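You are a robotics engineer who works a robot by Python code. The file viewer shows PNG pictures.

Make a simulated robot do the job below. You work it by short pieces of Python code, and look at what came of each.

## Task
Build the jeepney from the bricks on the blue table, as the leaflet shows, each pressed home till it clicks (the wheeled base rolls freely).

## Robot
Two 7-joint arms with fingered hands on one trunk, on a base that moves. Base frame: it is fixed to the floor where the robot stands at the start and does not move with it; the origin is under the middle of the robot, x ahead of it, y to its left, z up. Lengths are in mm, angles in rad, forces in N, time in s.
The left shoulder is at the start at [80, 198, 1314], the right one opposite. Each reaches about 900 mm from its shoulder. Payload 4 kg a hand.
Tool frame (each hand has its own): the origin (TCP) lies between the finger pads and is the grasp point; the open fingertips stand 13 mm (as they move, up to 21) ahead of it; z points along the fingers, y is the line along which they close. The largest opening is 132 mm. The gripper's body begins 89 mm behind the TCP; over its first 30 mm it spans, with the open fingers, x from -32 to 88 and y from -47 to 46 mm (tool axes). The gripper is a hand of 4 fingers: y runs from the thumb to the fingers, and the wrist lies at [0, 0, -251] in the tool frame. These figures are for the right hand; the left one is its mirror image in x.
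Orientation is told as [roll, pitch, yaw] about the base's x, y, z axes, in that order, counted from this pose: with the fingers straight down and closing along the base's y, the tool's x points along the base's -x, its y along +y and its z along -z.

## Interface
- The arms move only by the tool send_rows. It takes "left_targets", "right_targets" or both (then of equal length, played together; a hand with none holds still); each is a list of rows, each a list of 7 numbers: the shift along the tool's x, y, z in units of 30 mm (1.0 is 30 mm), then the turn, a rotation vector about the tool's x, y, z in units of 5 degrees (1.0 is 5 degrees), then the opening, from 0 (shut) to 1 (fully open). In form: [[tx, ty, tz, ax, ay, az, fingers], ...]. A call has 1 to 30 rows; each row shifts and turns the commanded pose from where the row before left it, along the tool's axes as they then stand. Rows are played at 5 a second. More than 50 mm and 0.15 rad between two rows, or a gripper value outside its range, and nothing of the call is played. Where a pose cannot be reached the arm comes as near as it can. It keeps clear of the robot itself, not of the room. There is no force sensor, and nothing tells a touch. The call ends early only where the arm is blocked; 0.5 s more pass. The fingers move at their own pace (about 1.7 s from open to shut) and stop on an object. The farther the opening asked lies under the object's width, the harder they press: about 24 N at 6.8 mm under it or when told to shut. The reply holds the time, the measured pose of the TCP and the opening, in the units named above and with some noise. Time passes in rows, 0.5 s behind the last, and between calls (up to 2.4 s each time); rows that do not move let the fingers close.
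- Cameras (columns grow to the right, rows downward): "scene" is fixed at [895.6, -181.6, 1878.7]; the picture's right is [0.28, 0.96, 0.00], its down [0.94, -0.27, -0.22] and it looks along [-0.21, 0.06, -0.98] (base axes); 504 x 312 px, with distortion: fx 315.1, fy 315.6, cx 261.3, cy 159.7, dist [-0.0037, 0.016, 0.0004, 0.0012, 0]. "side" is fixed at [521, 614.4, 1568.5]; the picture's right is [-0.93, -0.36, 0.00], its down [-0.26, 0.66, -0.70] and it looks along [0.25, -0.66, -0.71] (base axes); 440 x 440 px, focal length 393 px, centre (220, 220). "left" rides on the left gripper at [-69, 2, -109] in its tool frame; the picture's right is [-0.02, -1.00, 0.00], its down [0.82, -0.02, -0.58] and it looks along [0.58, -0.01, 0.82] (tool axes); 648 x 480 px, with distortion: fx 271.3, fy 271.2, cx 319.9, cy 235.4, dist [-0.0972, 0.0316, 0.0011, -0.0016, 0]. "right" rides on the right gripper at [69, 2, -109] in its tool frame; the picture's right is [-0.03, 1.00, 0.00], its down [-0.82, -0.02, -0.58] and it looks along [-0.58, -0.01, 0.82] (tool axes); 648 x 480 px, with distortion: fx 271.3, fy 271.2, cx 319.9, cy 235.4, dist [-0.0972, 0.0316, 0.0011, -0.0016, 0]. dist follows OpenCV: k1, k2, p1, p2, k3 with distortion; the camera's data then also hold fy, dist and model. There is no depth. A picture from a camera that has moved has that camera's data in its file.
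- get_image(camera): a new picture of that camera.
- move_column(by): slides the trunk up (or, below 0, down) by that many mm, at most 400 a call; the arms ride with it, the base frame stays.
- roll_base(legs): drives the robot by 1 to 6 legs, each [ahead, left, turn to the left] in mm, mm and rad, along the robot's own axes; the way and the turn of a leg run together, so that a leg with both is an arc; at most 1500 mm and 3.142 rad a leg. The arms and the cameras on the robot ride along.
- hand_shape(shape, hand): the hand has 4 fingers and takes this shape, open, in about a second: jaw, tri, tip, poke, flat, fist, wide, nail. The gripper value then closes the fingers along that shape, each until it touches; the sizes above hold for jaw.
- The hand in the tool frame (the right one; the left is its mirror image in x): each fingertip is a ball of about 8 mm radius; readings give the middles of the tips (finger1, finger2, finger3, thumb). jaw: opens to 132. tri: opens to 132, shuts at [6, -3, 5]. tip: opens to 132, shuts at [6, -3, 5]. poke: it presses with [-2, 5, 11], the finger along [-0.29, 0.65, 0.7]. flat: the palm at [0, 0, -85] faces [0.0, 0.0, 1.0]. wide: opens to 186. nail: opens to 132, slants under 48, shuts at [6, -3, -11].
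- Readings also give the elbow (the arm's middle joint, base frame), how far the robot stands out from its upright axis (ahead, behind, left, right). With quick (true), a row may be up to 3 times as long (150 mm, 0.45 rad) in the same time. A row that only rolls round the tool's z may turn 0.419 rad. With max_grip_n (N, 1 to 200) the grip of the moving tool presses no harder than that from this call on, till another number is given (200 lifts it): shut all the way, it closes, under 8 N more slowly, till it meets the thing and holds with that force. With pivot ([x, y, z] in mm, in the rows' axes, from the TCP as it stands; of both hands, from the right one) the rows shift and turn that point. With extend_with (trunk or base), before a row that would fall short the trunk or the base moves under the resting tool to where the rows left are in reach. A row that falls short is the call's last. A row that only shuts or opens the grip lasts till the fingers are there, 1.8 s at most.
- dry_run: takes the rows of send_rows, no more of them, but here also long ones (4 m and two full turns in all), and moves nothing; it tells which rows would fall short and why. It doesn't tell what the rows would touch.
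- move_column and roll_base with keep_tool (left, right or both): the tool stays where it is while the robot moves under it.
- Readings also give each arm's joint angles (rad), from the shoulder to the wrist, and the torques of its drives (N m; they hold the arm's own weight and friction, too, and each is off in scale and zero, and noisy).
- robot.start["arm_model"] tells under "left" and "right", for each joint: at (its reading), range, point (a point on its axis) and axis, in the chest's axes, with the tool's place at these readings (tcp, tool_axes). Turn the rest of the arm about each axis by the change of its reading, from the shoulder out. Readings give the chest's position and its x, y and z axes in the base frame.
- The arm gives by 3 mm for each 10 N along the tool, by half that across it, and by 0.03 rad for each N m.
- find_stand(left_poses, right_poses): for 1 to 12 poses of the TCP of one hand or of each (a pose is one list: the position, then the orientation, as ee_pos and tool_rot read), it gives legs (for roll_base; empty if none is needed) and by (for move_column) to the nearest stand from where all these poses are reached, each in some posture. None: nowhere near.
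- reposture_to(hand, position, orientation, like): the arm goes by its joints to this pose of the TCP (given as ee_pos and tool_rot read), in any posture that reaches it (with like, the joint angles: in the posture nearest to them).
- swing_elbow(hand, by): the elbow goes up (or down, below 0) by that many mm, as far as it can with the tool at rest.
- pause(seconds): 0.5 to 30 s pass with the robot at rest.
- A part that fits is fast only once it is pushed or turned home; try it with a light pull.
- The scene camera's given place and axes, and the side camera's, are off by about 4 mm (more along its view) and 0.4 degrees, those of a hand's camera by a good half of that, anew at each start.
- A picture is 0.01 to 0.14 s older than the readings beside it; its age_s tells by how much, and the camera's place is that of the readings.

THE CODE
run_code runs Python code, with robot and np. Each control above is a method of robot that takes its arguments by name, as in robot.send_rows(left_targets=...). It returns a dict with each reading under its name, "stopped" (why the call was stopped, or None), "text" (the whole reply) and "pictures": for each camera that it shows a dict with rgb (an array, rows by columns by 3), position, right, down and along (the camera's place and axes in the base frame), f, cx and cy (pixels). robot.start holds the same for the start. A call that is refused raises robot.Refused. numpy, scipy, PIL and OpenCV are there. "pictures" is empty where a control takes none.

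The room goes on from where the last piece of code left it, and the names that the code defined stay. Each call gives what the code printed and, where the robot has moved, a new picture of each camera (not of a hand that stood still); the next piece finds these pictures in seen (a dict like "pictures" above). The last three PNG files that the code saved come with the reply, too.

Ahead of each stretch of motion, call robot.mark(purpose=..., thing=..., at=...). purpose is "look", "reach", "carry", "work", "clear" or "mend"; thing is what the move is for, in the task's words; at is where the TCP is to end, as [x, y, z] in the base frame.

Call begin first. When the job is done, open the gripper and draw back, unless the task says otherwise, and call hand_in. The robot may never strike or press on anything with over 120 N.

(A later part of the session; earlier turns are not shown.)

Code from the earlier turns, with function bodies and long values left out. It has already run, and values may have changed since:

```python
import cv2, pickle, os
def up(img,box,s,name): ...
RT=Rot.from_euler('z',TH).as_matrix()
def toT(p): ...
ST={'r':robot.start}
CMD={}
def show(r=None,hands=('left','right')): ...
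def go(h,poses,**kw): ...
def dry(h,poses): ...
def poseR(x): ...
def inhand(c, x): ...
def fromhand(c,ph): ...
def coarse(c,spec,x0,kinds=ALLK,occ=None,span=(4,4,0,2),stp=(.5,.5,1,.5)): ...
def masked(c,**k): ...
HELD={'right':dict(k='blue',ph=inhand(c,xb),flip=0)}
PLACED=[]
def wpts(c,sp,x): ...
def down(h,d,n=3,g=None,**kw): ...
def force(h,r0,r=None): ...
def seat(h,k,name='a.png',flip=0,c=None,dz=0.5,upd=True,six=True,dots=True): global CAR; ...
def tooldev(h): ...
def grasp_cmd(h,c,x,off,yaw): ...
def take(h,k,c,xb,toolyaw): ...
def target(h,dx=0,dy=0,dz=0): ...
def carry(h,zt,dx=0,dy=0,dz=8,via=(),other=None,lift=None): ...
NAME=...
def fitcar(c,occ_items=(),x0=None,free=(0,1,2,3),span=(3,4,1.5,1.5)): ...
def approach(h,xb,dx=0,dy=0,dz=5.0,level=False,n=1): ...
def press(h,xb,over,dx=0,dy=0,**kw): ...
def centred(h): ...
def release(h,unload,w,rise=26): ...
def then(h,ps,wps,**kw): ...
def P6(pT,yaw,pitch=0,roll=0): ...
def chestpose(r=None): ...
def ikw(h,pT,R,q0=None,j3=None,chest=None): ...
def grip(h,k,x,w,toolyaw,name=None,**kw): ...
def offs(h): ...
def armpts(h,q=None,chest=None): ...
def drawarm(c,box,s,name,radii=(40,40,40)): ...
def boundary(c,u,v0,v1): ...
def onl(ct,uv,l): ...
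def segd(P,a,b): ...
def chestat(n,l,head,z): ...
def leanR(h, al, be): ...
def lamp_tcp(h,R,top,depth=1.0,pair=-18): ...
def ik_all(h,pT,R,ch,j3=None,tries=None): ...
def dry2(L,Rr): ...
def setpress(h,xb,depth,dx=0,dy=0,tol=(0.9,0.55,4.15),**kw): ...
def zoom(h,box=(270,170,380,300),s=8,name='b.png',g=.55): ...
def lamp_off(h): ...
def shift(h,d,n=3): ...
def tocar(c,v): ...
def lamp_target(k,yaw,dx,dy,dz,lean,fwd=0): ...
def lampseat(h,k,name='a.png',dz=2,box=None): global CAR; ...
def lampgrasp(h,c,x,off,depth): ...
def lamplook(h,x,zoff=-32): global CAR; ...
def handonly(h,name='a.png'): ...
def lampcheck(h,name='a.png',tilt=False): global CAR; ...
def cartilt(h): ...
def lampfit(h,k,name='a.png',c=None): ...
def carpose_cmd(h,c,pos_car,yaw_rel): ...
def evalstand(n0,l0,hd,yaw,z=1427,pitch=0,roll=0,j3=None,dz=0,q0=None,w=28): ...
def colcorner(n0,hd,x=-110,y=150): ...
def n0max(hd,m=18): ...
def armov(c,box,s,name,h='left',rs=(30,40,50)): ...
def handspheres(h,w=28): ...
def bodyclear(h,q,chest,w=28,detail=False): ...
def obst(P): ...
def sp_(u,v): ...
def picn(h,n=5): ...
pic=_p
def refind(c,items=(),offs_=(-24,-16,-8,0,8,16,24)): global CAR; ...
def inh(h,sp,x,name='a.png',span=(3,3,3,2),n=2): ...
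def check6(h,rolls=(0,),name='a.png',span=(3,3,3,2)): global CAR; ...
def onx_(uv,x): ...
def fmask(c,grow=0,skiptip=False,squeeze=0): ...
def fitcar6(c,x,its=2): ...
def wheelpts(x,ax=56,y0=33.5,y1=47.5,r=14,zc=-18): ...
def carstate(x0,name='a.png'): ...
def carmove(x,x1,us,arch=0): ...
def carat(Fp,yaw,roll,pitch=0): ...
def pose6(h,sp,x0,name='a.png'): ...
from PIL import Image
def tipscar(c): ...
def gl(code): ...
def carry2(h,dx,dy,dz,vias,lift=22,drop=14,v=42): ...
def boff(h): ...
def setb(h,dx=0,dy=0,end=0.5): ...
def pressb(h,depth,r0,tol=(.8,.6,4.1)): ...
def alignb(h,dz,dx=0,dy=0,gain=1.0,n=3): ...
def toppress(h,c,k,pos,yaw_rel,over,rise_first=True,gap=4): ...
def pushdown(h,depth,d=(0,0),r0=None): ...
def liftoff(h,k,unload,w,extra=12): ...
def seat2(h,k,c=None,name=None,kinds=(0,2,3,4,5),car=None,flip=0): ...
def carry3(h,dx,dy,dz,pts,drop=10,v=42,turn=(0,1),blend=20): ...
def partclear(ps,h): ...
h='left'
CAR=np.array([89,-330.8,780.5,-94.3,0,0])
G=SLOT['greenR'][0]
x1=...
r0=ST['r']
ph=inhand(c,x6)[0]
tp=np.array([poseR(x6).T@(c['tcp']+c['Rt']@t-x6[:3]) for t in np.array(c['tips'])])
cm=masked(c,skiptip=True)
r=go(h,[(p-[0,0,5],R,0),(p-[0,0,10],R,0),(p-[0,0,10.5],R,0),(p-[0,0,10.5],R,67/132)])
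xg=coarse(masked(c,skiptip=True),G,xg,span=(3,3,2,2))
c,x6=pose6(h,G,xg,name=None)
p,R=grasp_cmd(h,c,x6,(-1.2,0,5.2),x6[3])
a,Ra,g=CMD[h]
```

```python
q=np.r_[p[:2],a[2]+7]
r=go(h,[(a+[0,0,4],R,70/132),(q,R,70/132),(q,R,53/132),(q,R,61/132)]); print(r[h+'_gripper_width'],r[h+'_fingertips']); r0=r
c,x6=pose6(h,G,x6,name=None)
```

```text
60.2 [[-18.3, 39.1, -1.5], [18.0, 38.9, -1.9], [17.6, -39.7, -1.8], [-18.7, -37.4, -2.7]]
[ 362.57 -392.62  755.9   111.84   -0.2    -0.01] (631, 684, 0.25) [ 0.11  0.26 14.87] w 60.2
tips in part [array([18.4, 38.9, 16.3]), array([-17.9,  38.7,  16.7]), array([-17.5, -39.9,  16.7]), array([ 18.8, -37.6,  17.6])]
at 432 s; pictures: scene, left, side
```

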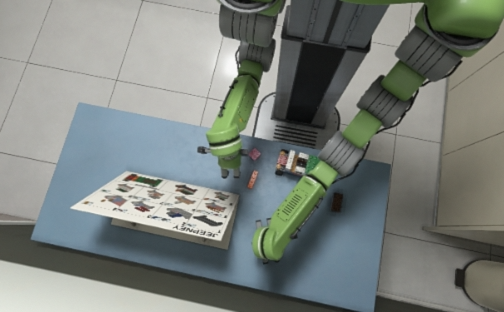

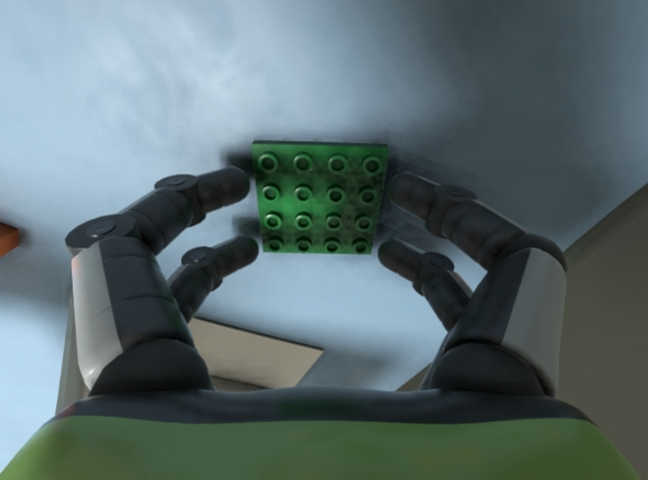

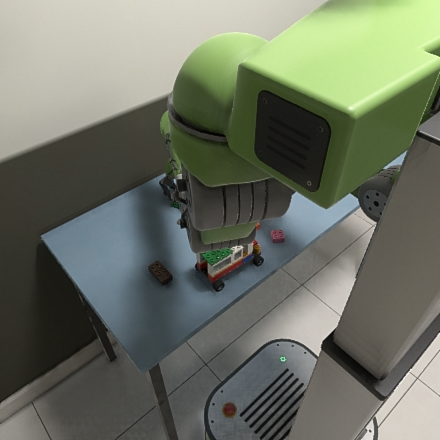

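```python
p,R=grasp_cmd(h,c,x6,(-1.1,0.3,0.0),x6[3]); a,Ra,g=CMD[h]
r=go(h,[(np.r_[p[:2],a[2]+(p[2]-a[2])*s],R,g) for s in (.2,.55,.85,1)]); print('F',force(h,r0),r[h+'_gripper_width'],r[h+'_fingertips'])
c,x6=pose6(h,G,x6,name=None); ph=inhand(c,x6)[0]
tp=np.array([poseR(x6).T@(c['tcp']+c['Rt']@t-x6[:3]) for t in np.array(c['tips'])])
if tp[:,2].max()<6.8 and abs(ph[0]+1)<1.0 and abs(ph[1])<1.5:
    p,R,g=CMD[h]
    r=go(h,[(p-[0,0,d],R,w_/132) for d,w_ in ((1.2,61),(2,50),(2,0),(2,0),(2,0))]); print(r['clock'],'F',force(h,r0),r[h+'_gripper_width'],r[h+'_fingertips'])
    c,x6=pose6(h,G,x6)
```

```text
F 6.7 60.8 [[-18.3, 39.1, -1.5], [18.0, 38.9, -1.9], [17.6, -39.7, -1.8], [-18.4, -38.6, -2.0]]
[ 362.9  -392.57  753.22  112.08   -0.27   -0.08] (626, 682, 0.24) [-1.85  0.14  2.6 ] w 60.8
tips in part [array([16.6, 38.9,  4.3]), array([-19.7,  38.8,   4.6]), array([-19.6, -39.8,   4.2]), array([ 16.4, -38.8,   4.5])]
434.3 F 9.6 57.8 [[-18.3, 36.0, -4.2], [18.3, 36.5, -4.5], [18.0, -36.4, -4.9], [-18.2, -35.8, -4.3]]
[ 363.49 -392.34  753.34  111.8    -0.31   -0.06] (604, 682, 0.25) [-2.34  0.08  2.06] w 57.8
tips in part [array([15.9, 35.9,  6.5]), array([-20.7,  36.4,   6.7]), array([-20.3, -36.5,   6.7]), array([ 15.9, -35.9,   6.2])]
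at 434 s; pictures: scene, left, side, a.png
```

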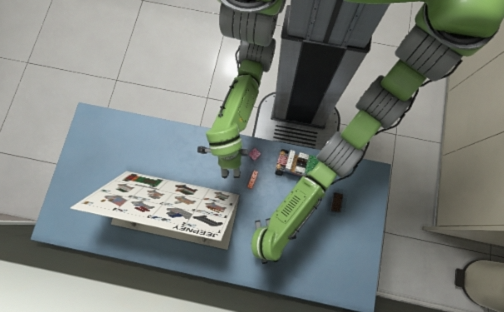

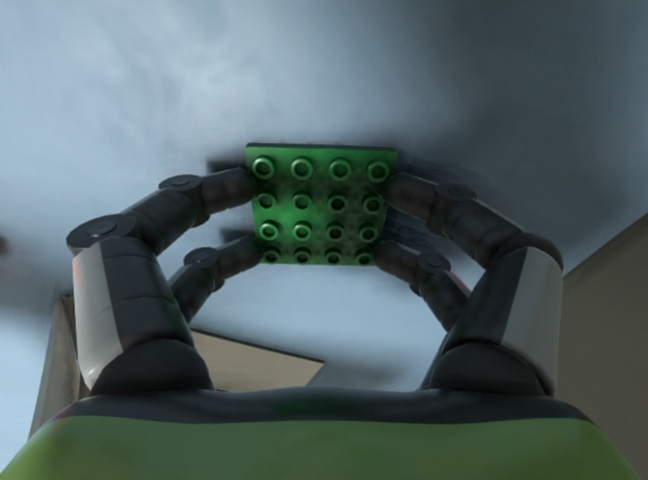

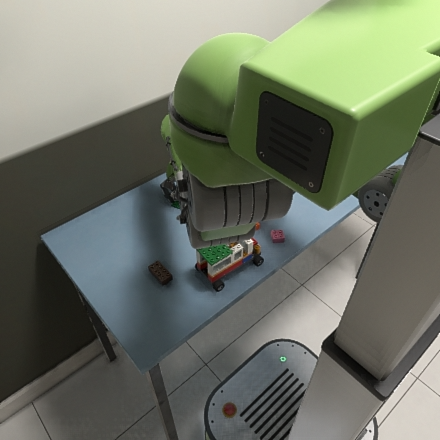

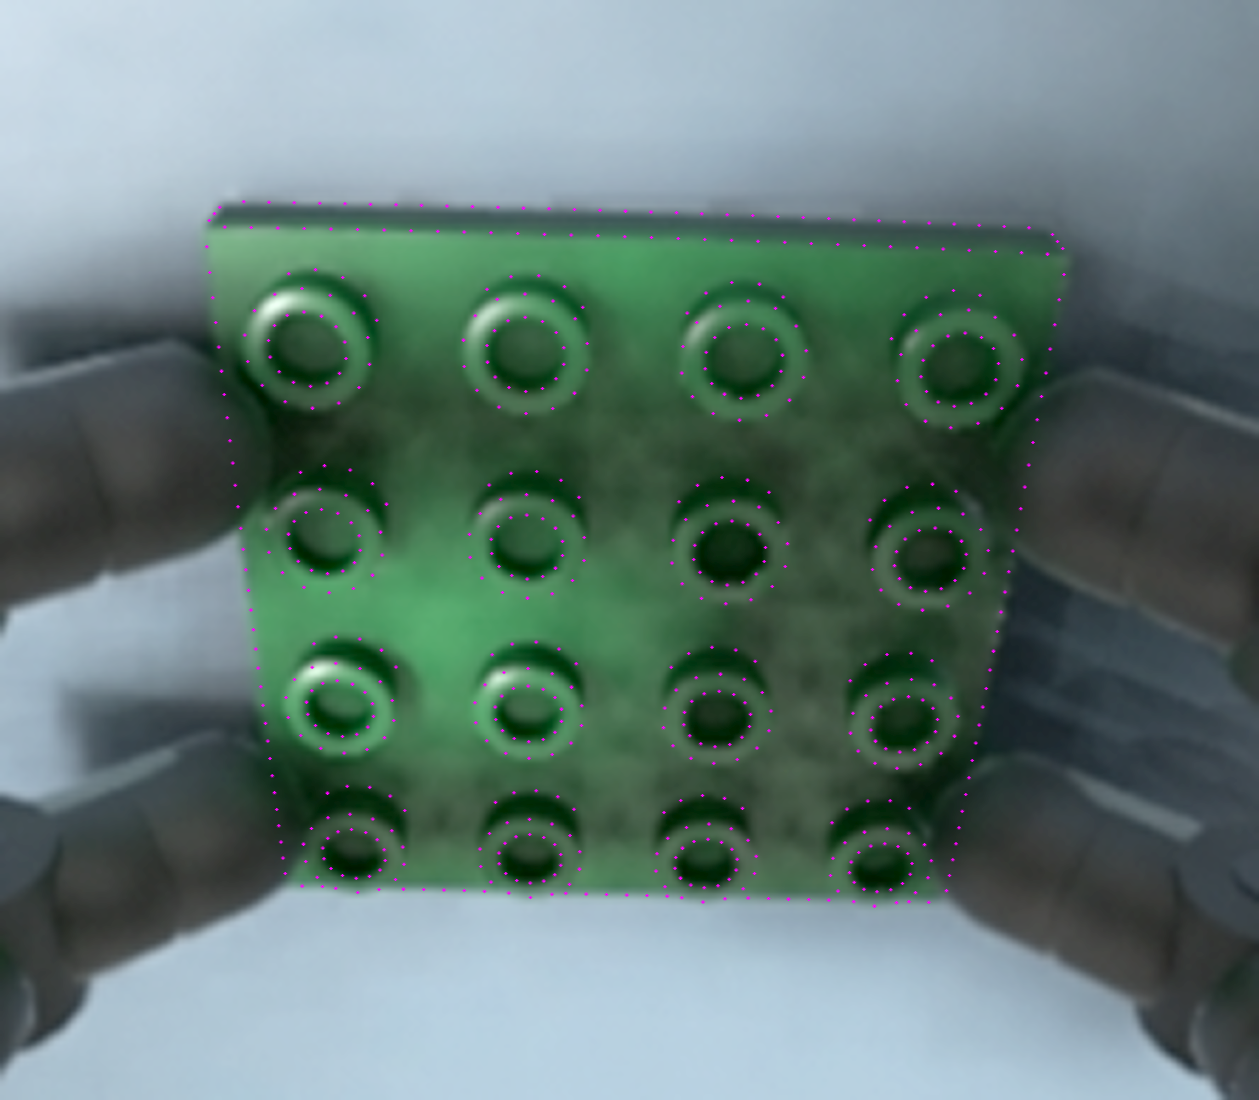

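```python
p,R,g=CMD[h]
robot.mark(purpose='carry',thing=NAME['greenF'],at=(p+[0,0,17]).tolist())
r=go(h,[(p+[0,0,d],R,0) for d in (1,2,3,3.8,4.5,5.2,6,7,8,9,10.2,12,14.5,17)]); print(r['clock'],'F',force(h,r0),r[h+'_gripper_width'],r[h+'_fingertips'])
c=picn(h,1); cm=masked(c,skiptip=True); xg=x6.copy(); xg[2]+=6; xg=coarse(cm,G,xg,span=(3,3,8,2)); c,x6=pose6(h,G,xg)
```

```text
437.4 F -0.4 56.0 [[-17.7, 34.5, -5.2], [17.6, 34.0, -5.5], [18.0, -33.9, -4.7], [-17.1, -34.5, -4.4]]
[ 361.72 -391.5   764.69  111.65    0.51    0.23] (598, 682, 0.25) [-2.48 -0.39  3.56] w 56.0
tips in part [array([15. , 35. ,  8.7]), array([-20.3,  34.3,   8.8]), array([-20.4, -33.6,   8.2]), array([ 14.7, -34. ,   8.2])]
at 437 s; pictures: scene, left, side, a.png
```

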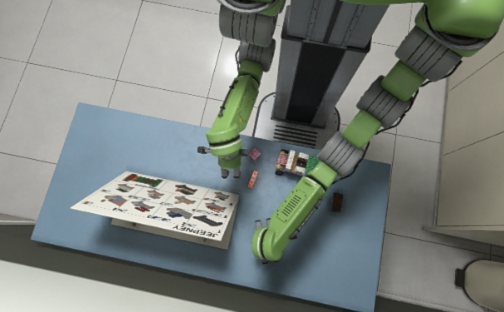

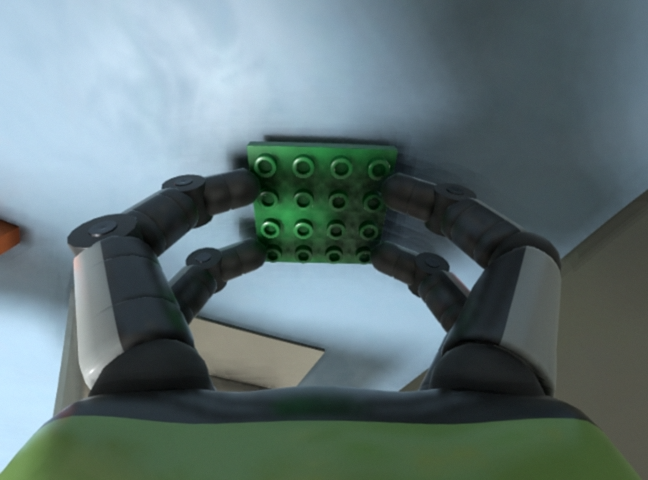

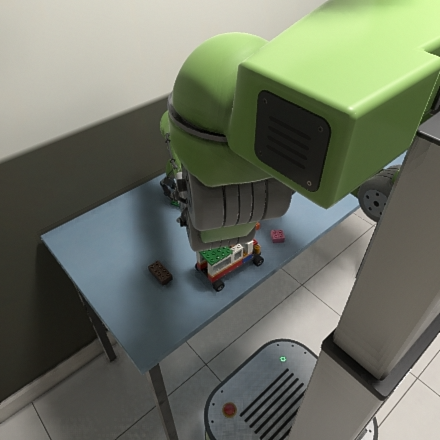

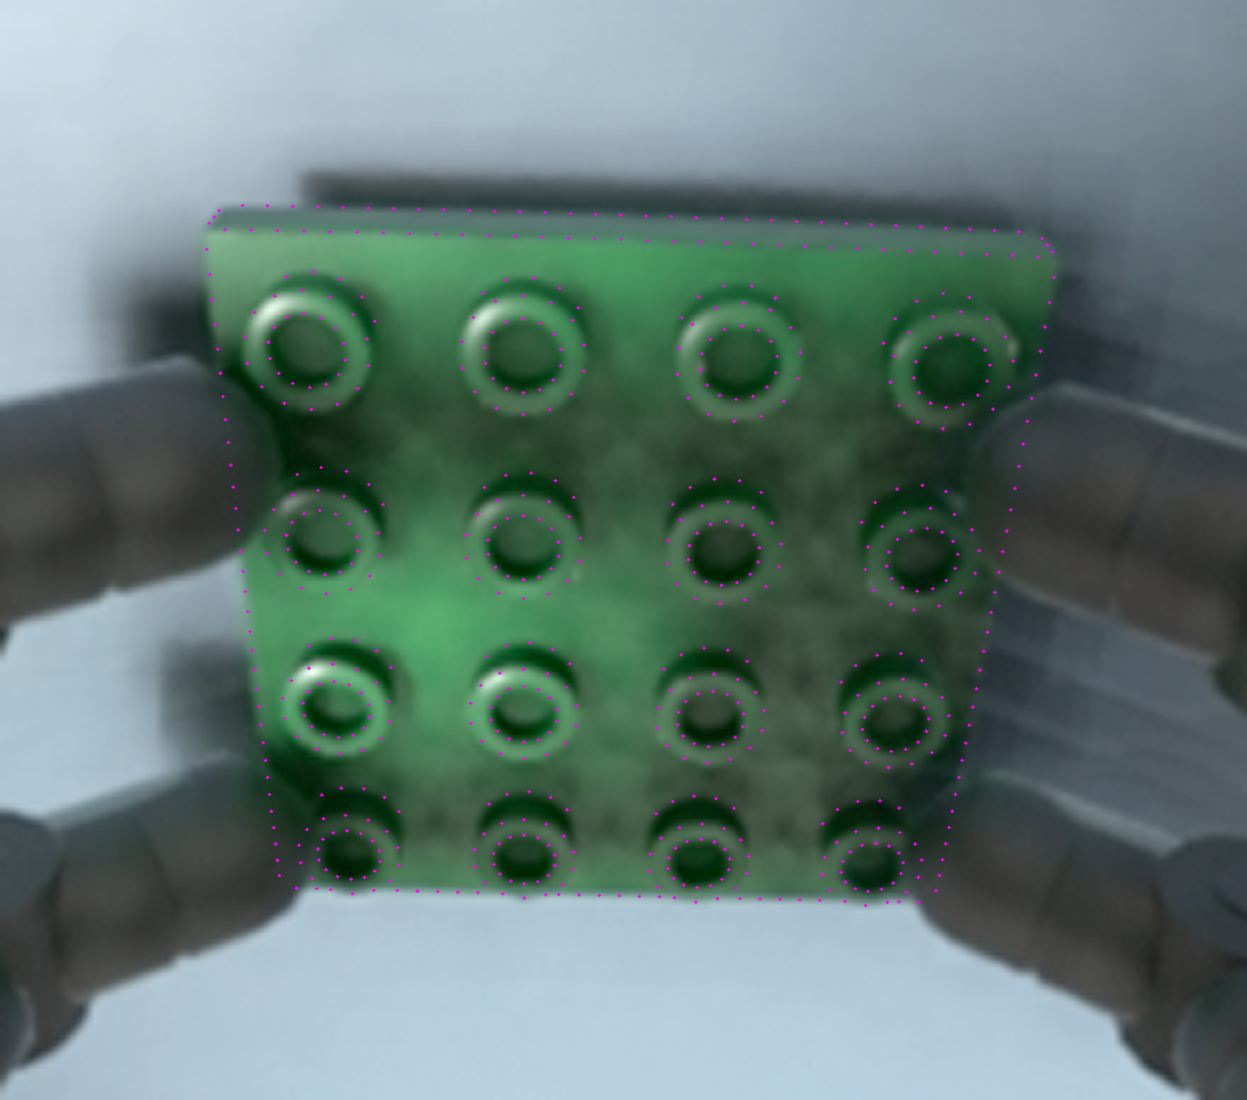

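```python
take(h,'greenF',c,x6,86)
ps=carry3(h,4,0,10,[[353,-390,790],[215,-368,868]],drop=8,v=30,turn=(0,.85),blend=30)
print(partclear(ps,h)[-8:]); t=dry(h,ps); print(t[:200])
if 'every' in t:
    robot.mark(purpose='carry',thing=NAME['greenF'],at=ps[-1][0].tolist())
    r=go(h,ps+[ps[-1]]); show(hands=[h]); print(r[h+'_fingertips'])
    c=pic(h); refind(c,[(G,fromhand(c,HELD[h]['ph']))],offs_=(-8,0,8)); xb=check6(h)
```

```text
flip (np.float64(0.2775248696127903), 180)
[(-10, 66, 115, 191, np.float64(63.7)), (-10, 63, 92, 165, np.float64(74.1)), (-11, 60, 66, 137, np.float64(78.8)), (-11, 58, 40, 109, np.float64(80.0)), (-12, 56, 13, 81, np.float64(81.1)), (-12, 53, -13, 52, np.float64(82.2)), (-12, 52, -31, 33, np.float64(82.1)), (-12, 52, -32, 32, np.float64(75.0))]
every row is in reach
left fingertips at the last pose, as now bent (base frame): [[692.0, 19.0, 869.0], [673.0, -11.0, 869.0], [731.0, -47.0, 869.0], [750.0, -16.0, 869.0]]
t 440.4 stopped None
left T [  86.7 -353.3  863.6] rpyT [-0.11 -0.34 86.52] w 54.2 dev [-0.8 -0.6 -2.3] [-0.07 -0.24  0.24] q [-0.829, -0.709, 1.211, 1.504, 1.99, 2.697, -0.393]
[[-17.7, 32.7, -6.5], [17.6, 32.6, -6.7], [17.4, -33.5, -5.7], [-17.6, -34.4, -5.6]]
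refind [(1.17, 0), (0.54, 8), (0.43, -8)] [  89.06 -330.09  780.32  -93.81]
part [  84.53 -351.94  860.95   86.28    0.3    -0.23] (552, 682, 0.27) in hand [-2.25  0.26  2.89] | car [  89.14 -330.08  780.34  -93.79] (451, 675, 0.33)
BOTTOM OFF x 5.97 y -3.39 up 10.24 yaw 0.07 roll 0.3 pitch -0.2
at 440 s; pictures: scene, left, side, a.png
```

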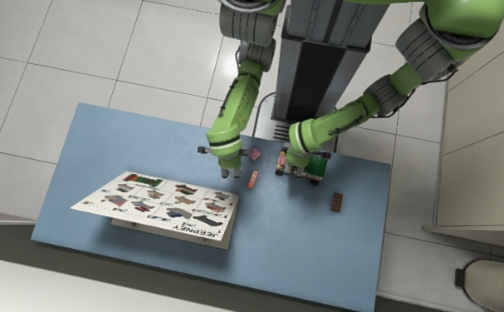

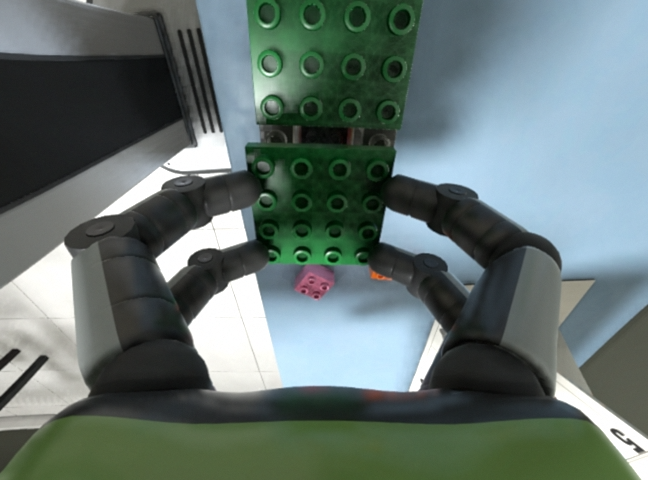

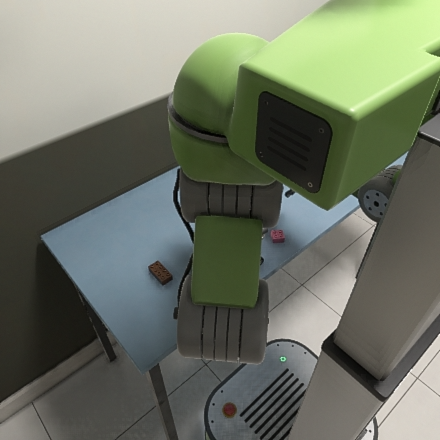

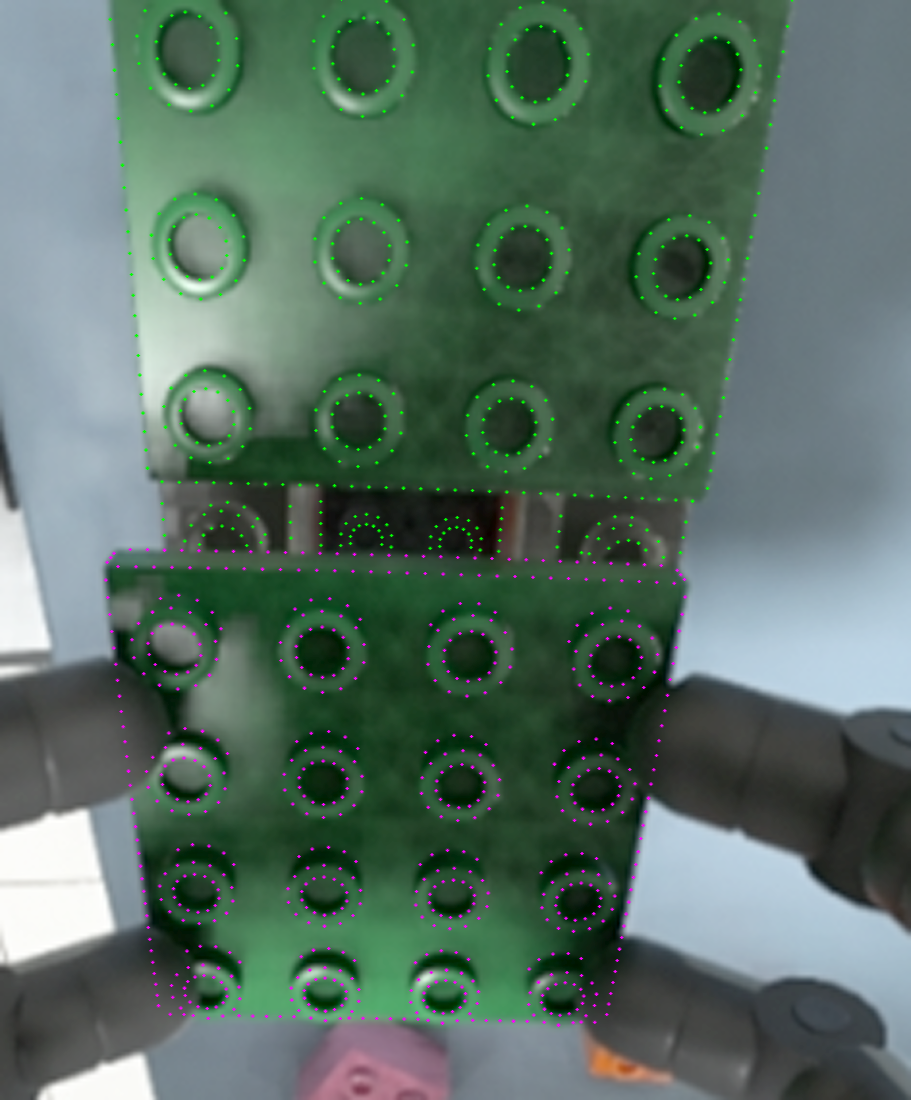

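```python
r=alignb(h,5.5,dx=1.5,dy=0,n=4); xb=check6(h); show(hands=[h]); print(r[h+'_fingertips'])
```

```text
part [  89.71 -348.27  856.12   86.17    0.4    -0.22] (547, 682, 0.26) in hand [-2.2   0.27  3.02] | car [  90.32 -330.86  780.05  -93.86] (392, 577, 0.26)
BOTTOM OFF x 1.23 y 0.43 up 5.70 yaw 0.04 roll 0.4 pitch -0.2
t 441.3 stopped None
left T [  91.8 -348.8  860.1] rpyT [ 0.   -0.29 86.46] w 54.2 dev [ 0.7 -0.4 -1. ] [0.04 0.03 0.25] q [-0.808, -0.712, 1.201, 1.497, 2.04, 2.639, -0.365]
[[-17.7, 32.7, -6.5], [17.6, 32.6, -6.7], [17.4, -33.5, -5.7], [-17.6, -34.4, -5.6]]
at 441 s; pictures: scene, left, side, a.png
```

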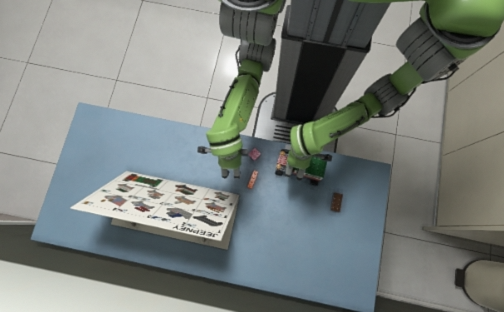

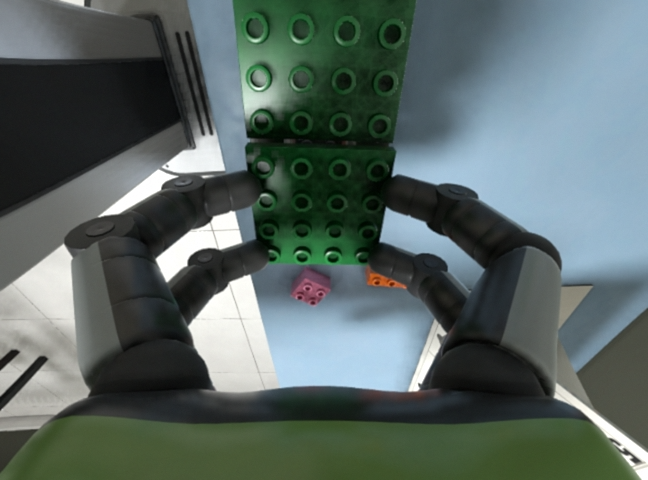

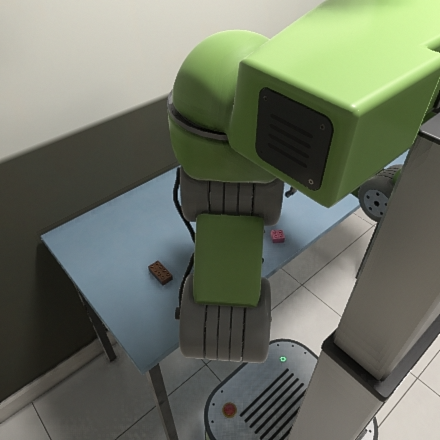

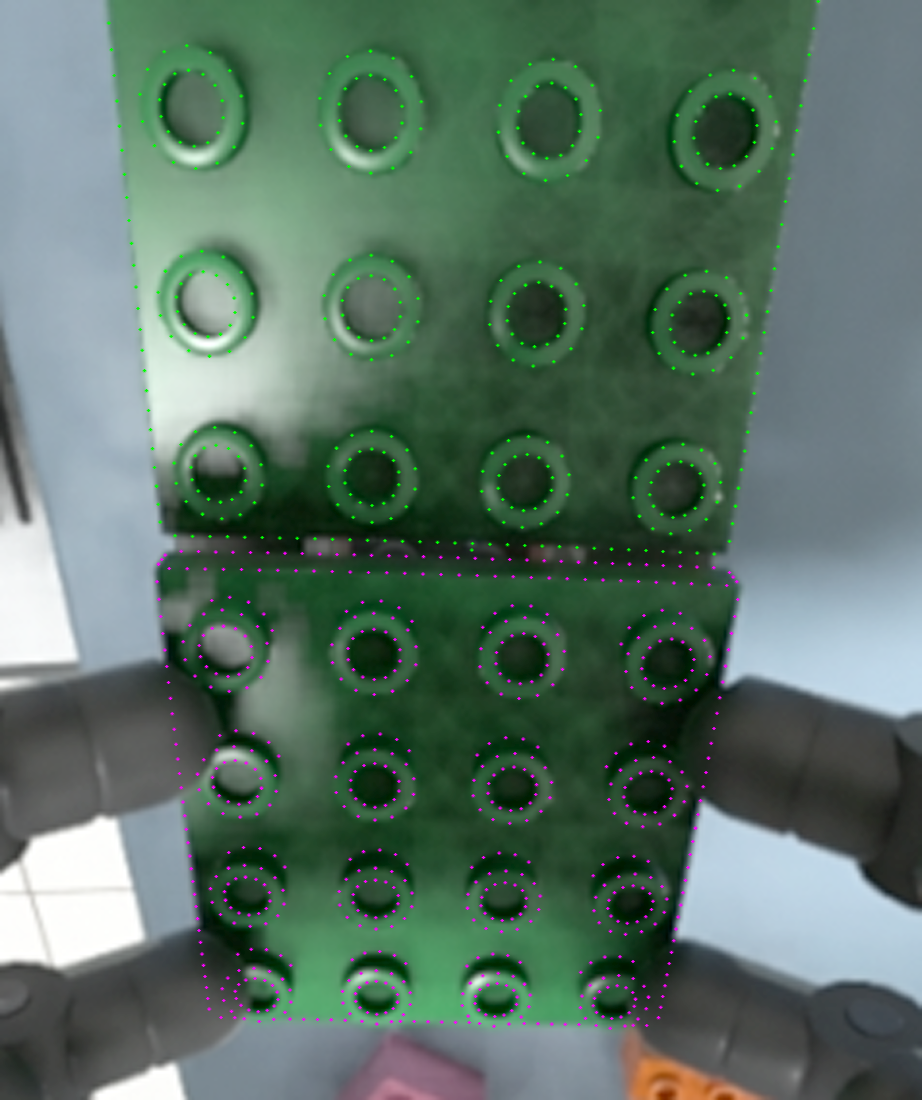

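```python
p,R,g=CMD[h]; q=p+RT@poseR(CAR)@[-1.15,-.3,0]
robot.mark(purpose='work',thing=NAME['greenF'],at=(q-[0,0,5.7]).tolist())
r0=ST['r']; r=go(h,[(p*.5+q*.5-[0,0,.6],R,g)]+[(q-[0,0,d],R,g) for d in (0.9,1.1,3.2,4.8)]); print('F',force(h,r0),r[h+'_fingertips']); xb=check6(h); centred(h)
```

```text
F 5.4 [[-17.7, 32.7, -6.5], [18.2, 31.8, -6.4], [18.6, -33.3, -6.9], [-17.6, -34.4, -5.6]]
part [  89.55 -347.16  854.07   86.14    0.67    0.16] (545, 682, 0.27) in hand [-2.27  0.25  2.42] | car [  90.61 -331.06  780.67  -93.71] (375, 549, 0.26)
BOTTOM OFF x 0.12 y -0.26 up 3.01 yaw -0.14 roll 0.7 pitch 0.2
up if centred 3.17
at 443 s; pictures: scene, left, side, a.png
```

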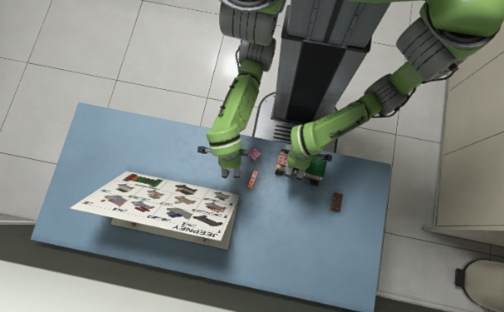

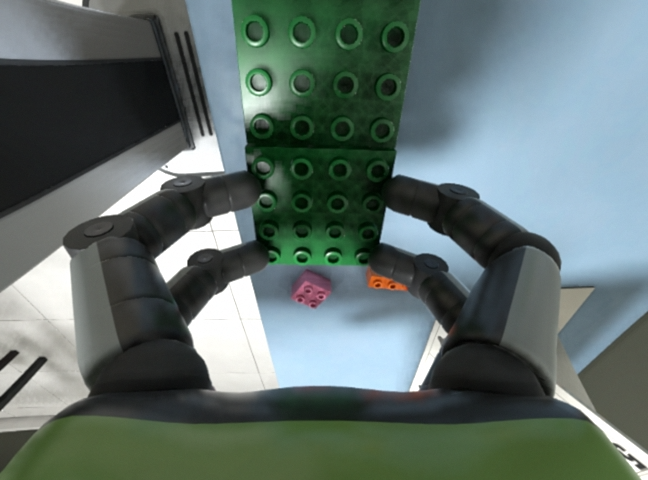

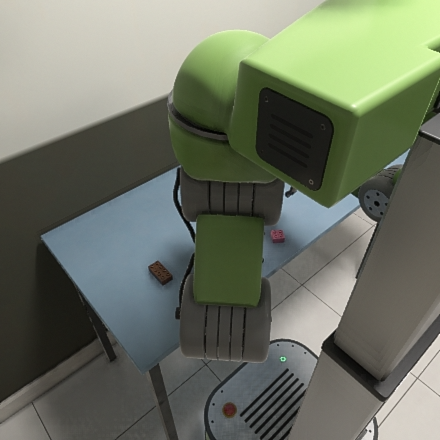

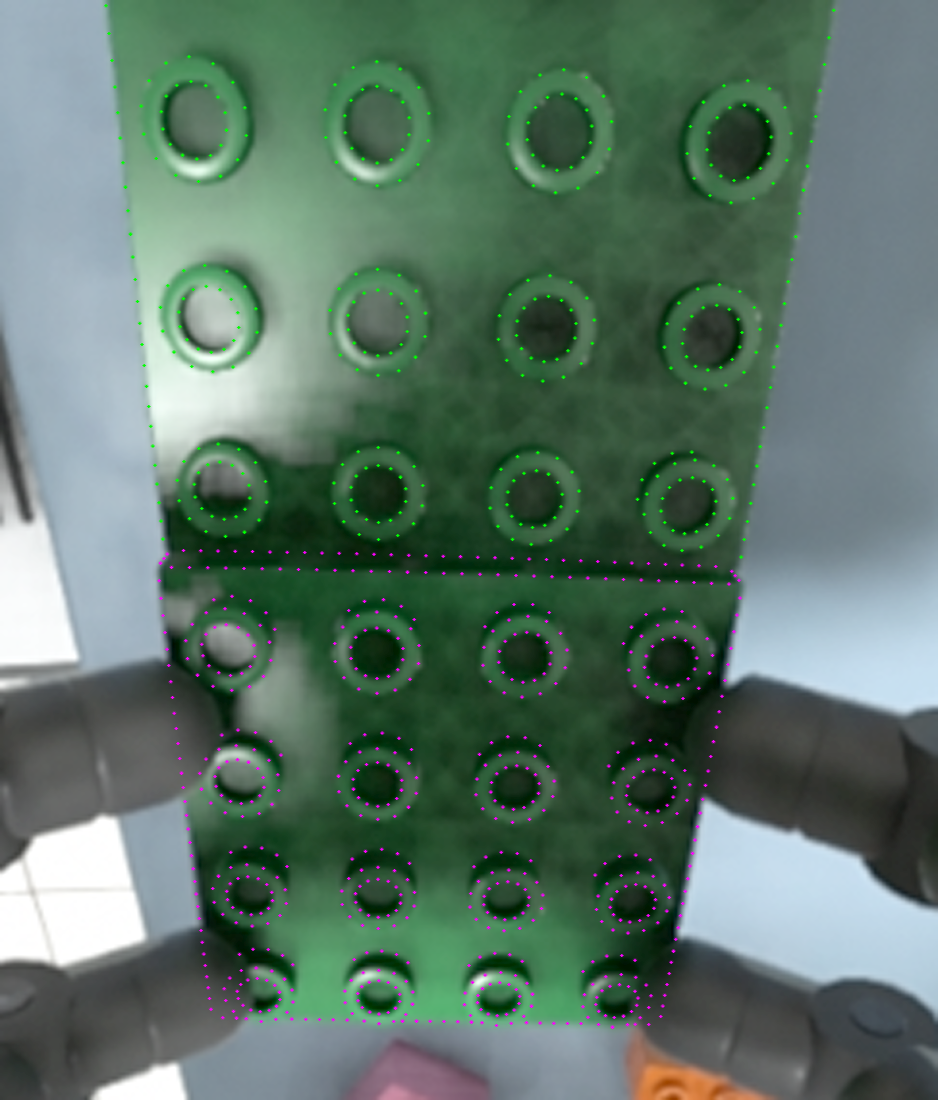

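```python
r=down(h,16,n=4,max_grip_n=16); print('F',force(h,r0),r[h+'_fingertips']); xb=check6(h,span=(3,3,6,2)); centred(h); print(tipscar(HELD[h]['c']))
```

```text
F 28.9 [[-18.6, 34.3, -10.7], [18.4, 31.4, -9.7], [18.0, -32.8, -10.2], [-18.0, -34.6, -8.6]]
part [  89.9  -348.91  850.12   86.18    0.2     0.24] (543, 682, 0.29) in hand [-2.22  1.03 -1.5 ] | car [  91.14 -332.7   779.94  -93.65] (412, 591, 0.26)
BOTTOM OFF x 0.15 y -0.31 up -0.19 yaw -0.18 roll 0.2 pitch 0.2
up if centred -0.01
[[-0.2, -33.7, 78.9], [36.8, -30.8, 78.0], [36.3, 33.4, 79.4], [0.3, 35.2, 77.8]]
at 444 s; pictures: scene, left, side, a.png
```

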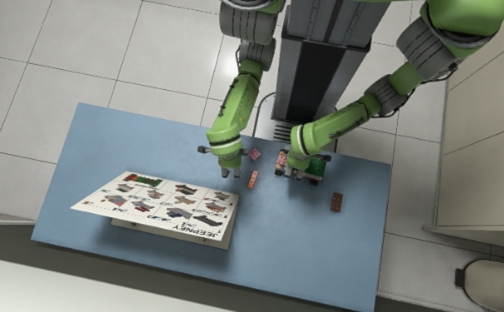

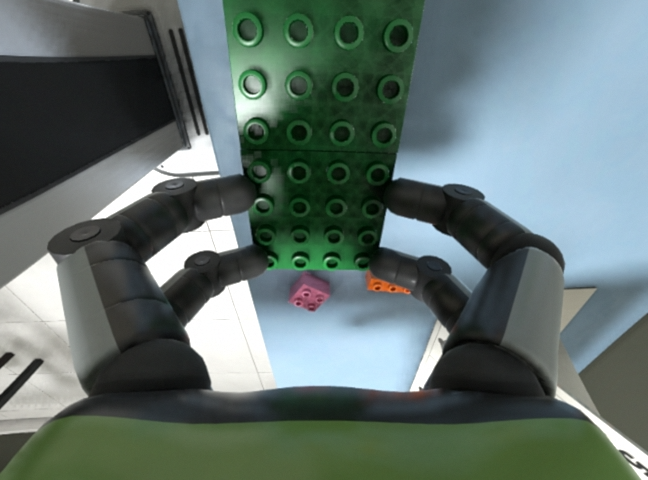

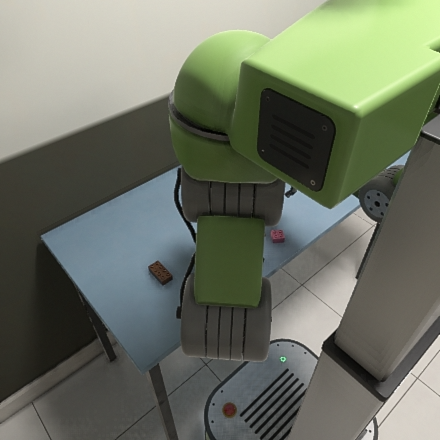

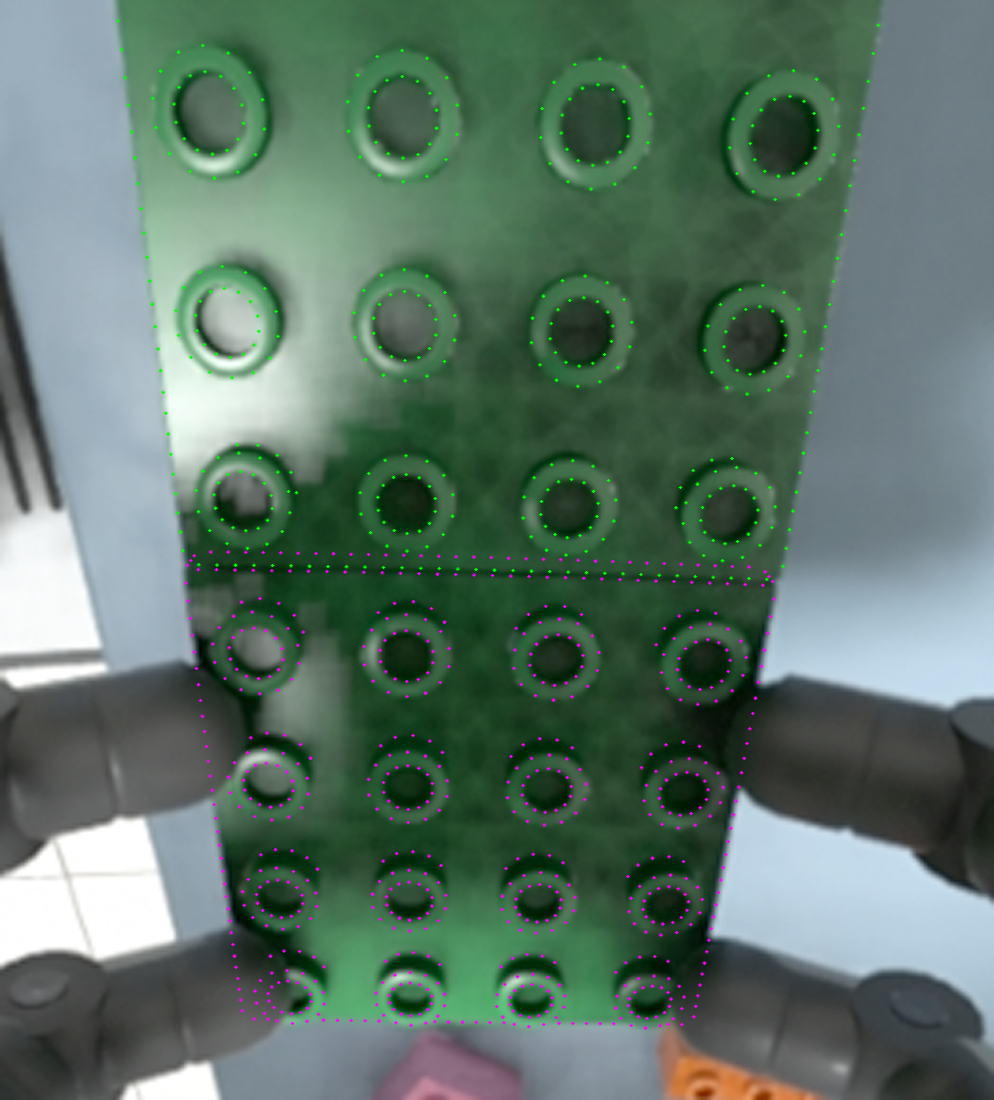

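```python
p,R,g=CMD[h]
robot.mark(purpose='clear',thing=NAME['greenF'],at=(p+[0,0,11]).tolist())
r=go(h,[(p+[0,0,5.5],R,g),(p+[0,0,10.5],R,g),(p+[0,0,11],R,g),(p+[0,0,11],R,88/132)]); print('F',force(h,r0),r[h+'_gripper_width'],r[h+'_fingertips'])
PLACED.append('greenF'); c=picn(h,5); refind(c,offs_=(-12,-6,0,6,12)); x,q,E,cB=fitcar6(c,CAR); print(x,q); seat2(h,'greenF',c,name='a.png'); print(tipscar(c))
```

```text
F 1.1 91.5 [[-17.9, 51.6, 4.7], [18.2, 59.3, 5.2], [18.6, -52.2, 4.4], [-18.0, -52.3, 5.0]]
refind [(1.7, 12), (1.43, -6), (1.43, 0), (0.95, 6)] [  89.24 -345.51  780.21  -93.88]
[  89.11 -345.47  780.21  -93.89   -0.27    0.17] (1125, 1214, 0.29)
greenF up 0.01 (res 0.42) | up 0.03 roll 0.82 pitch 0.02 (536/646 res 0.35) car [  89.57 -345.55  780.15  -93.69] (580, 606, 0.25)
[[-15.4, -51.4, 64.8], [20.8, -58.9, 64.2], [20.6, 52.6, 65.2], [-16.0, 52.5, 64.8]]
at 447 s; pictures: scene, left, side, a.png
```

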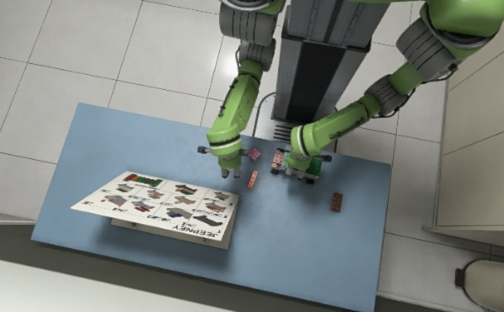

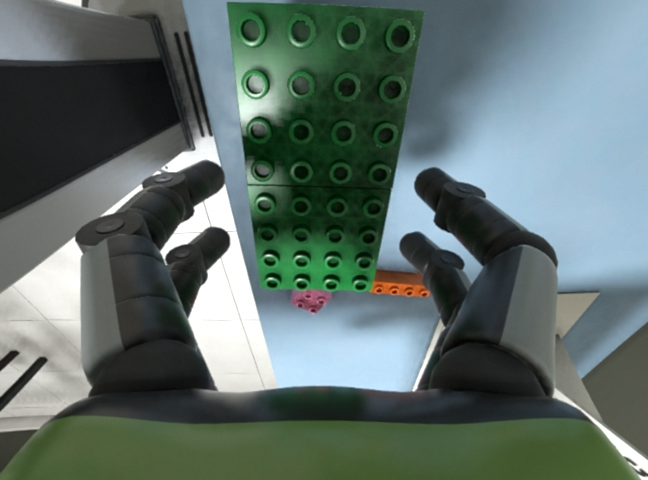

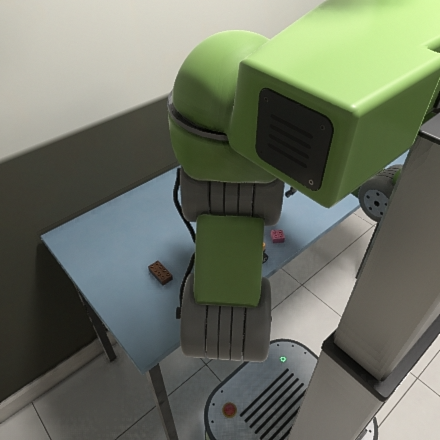

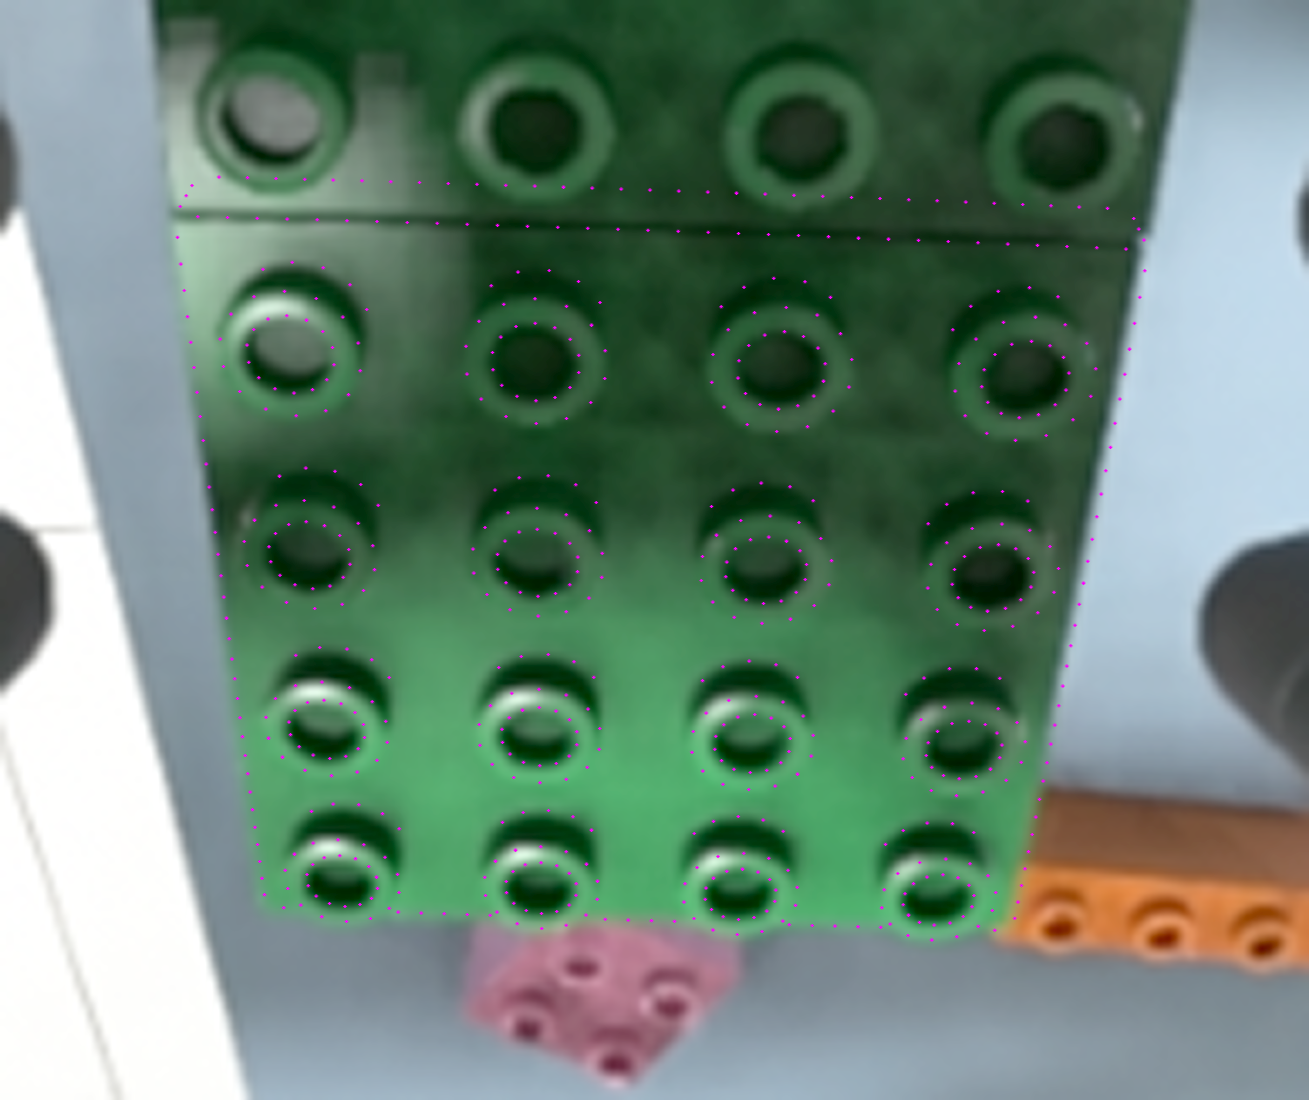

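```python
cr=picn('right',6)
im=cr['rgb'][0:260,0:240]; im=cv2.resize(im,None,fx=5,fy=5,interpolation=cv2.INTER_CUBIC); Image.fromarray(np.rot90(im,1).copy()).save('a.png')
import glob,os; print(sorted(glob.glob('*.png'),key=os.path.getmtime))
up(cr['rgb'],(230,190,420,400),6,'b.png')
```

```text
['scene.png', 'side.png', 'v_right.png', 'v_left.png', 'v_scene.png', 'c.png', 'd.png', 'b.png', 'a.png']
at 447 s; pictures: a.png, b.png
```

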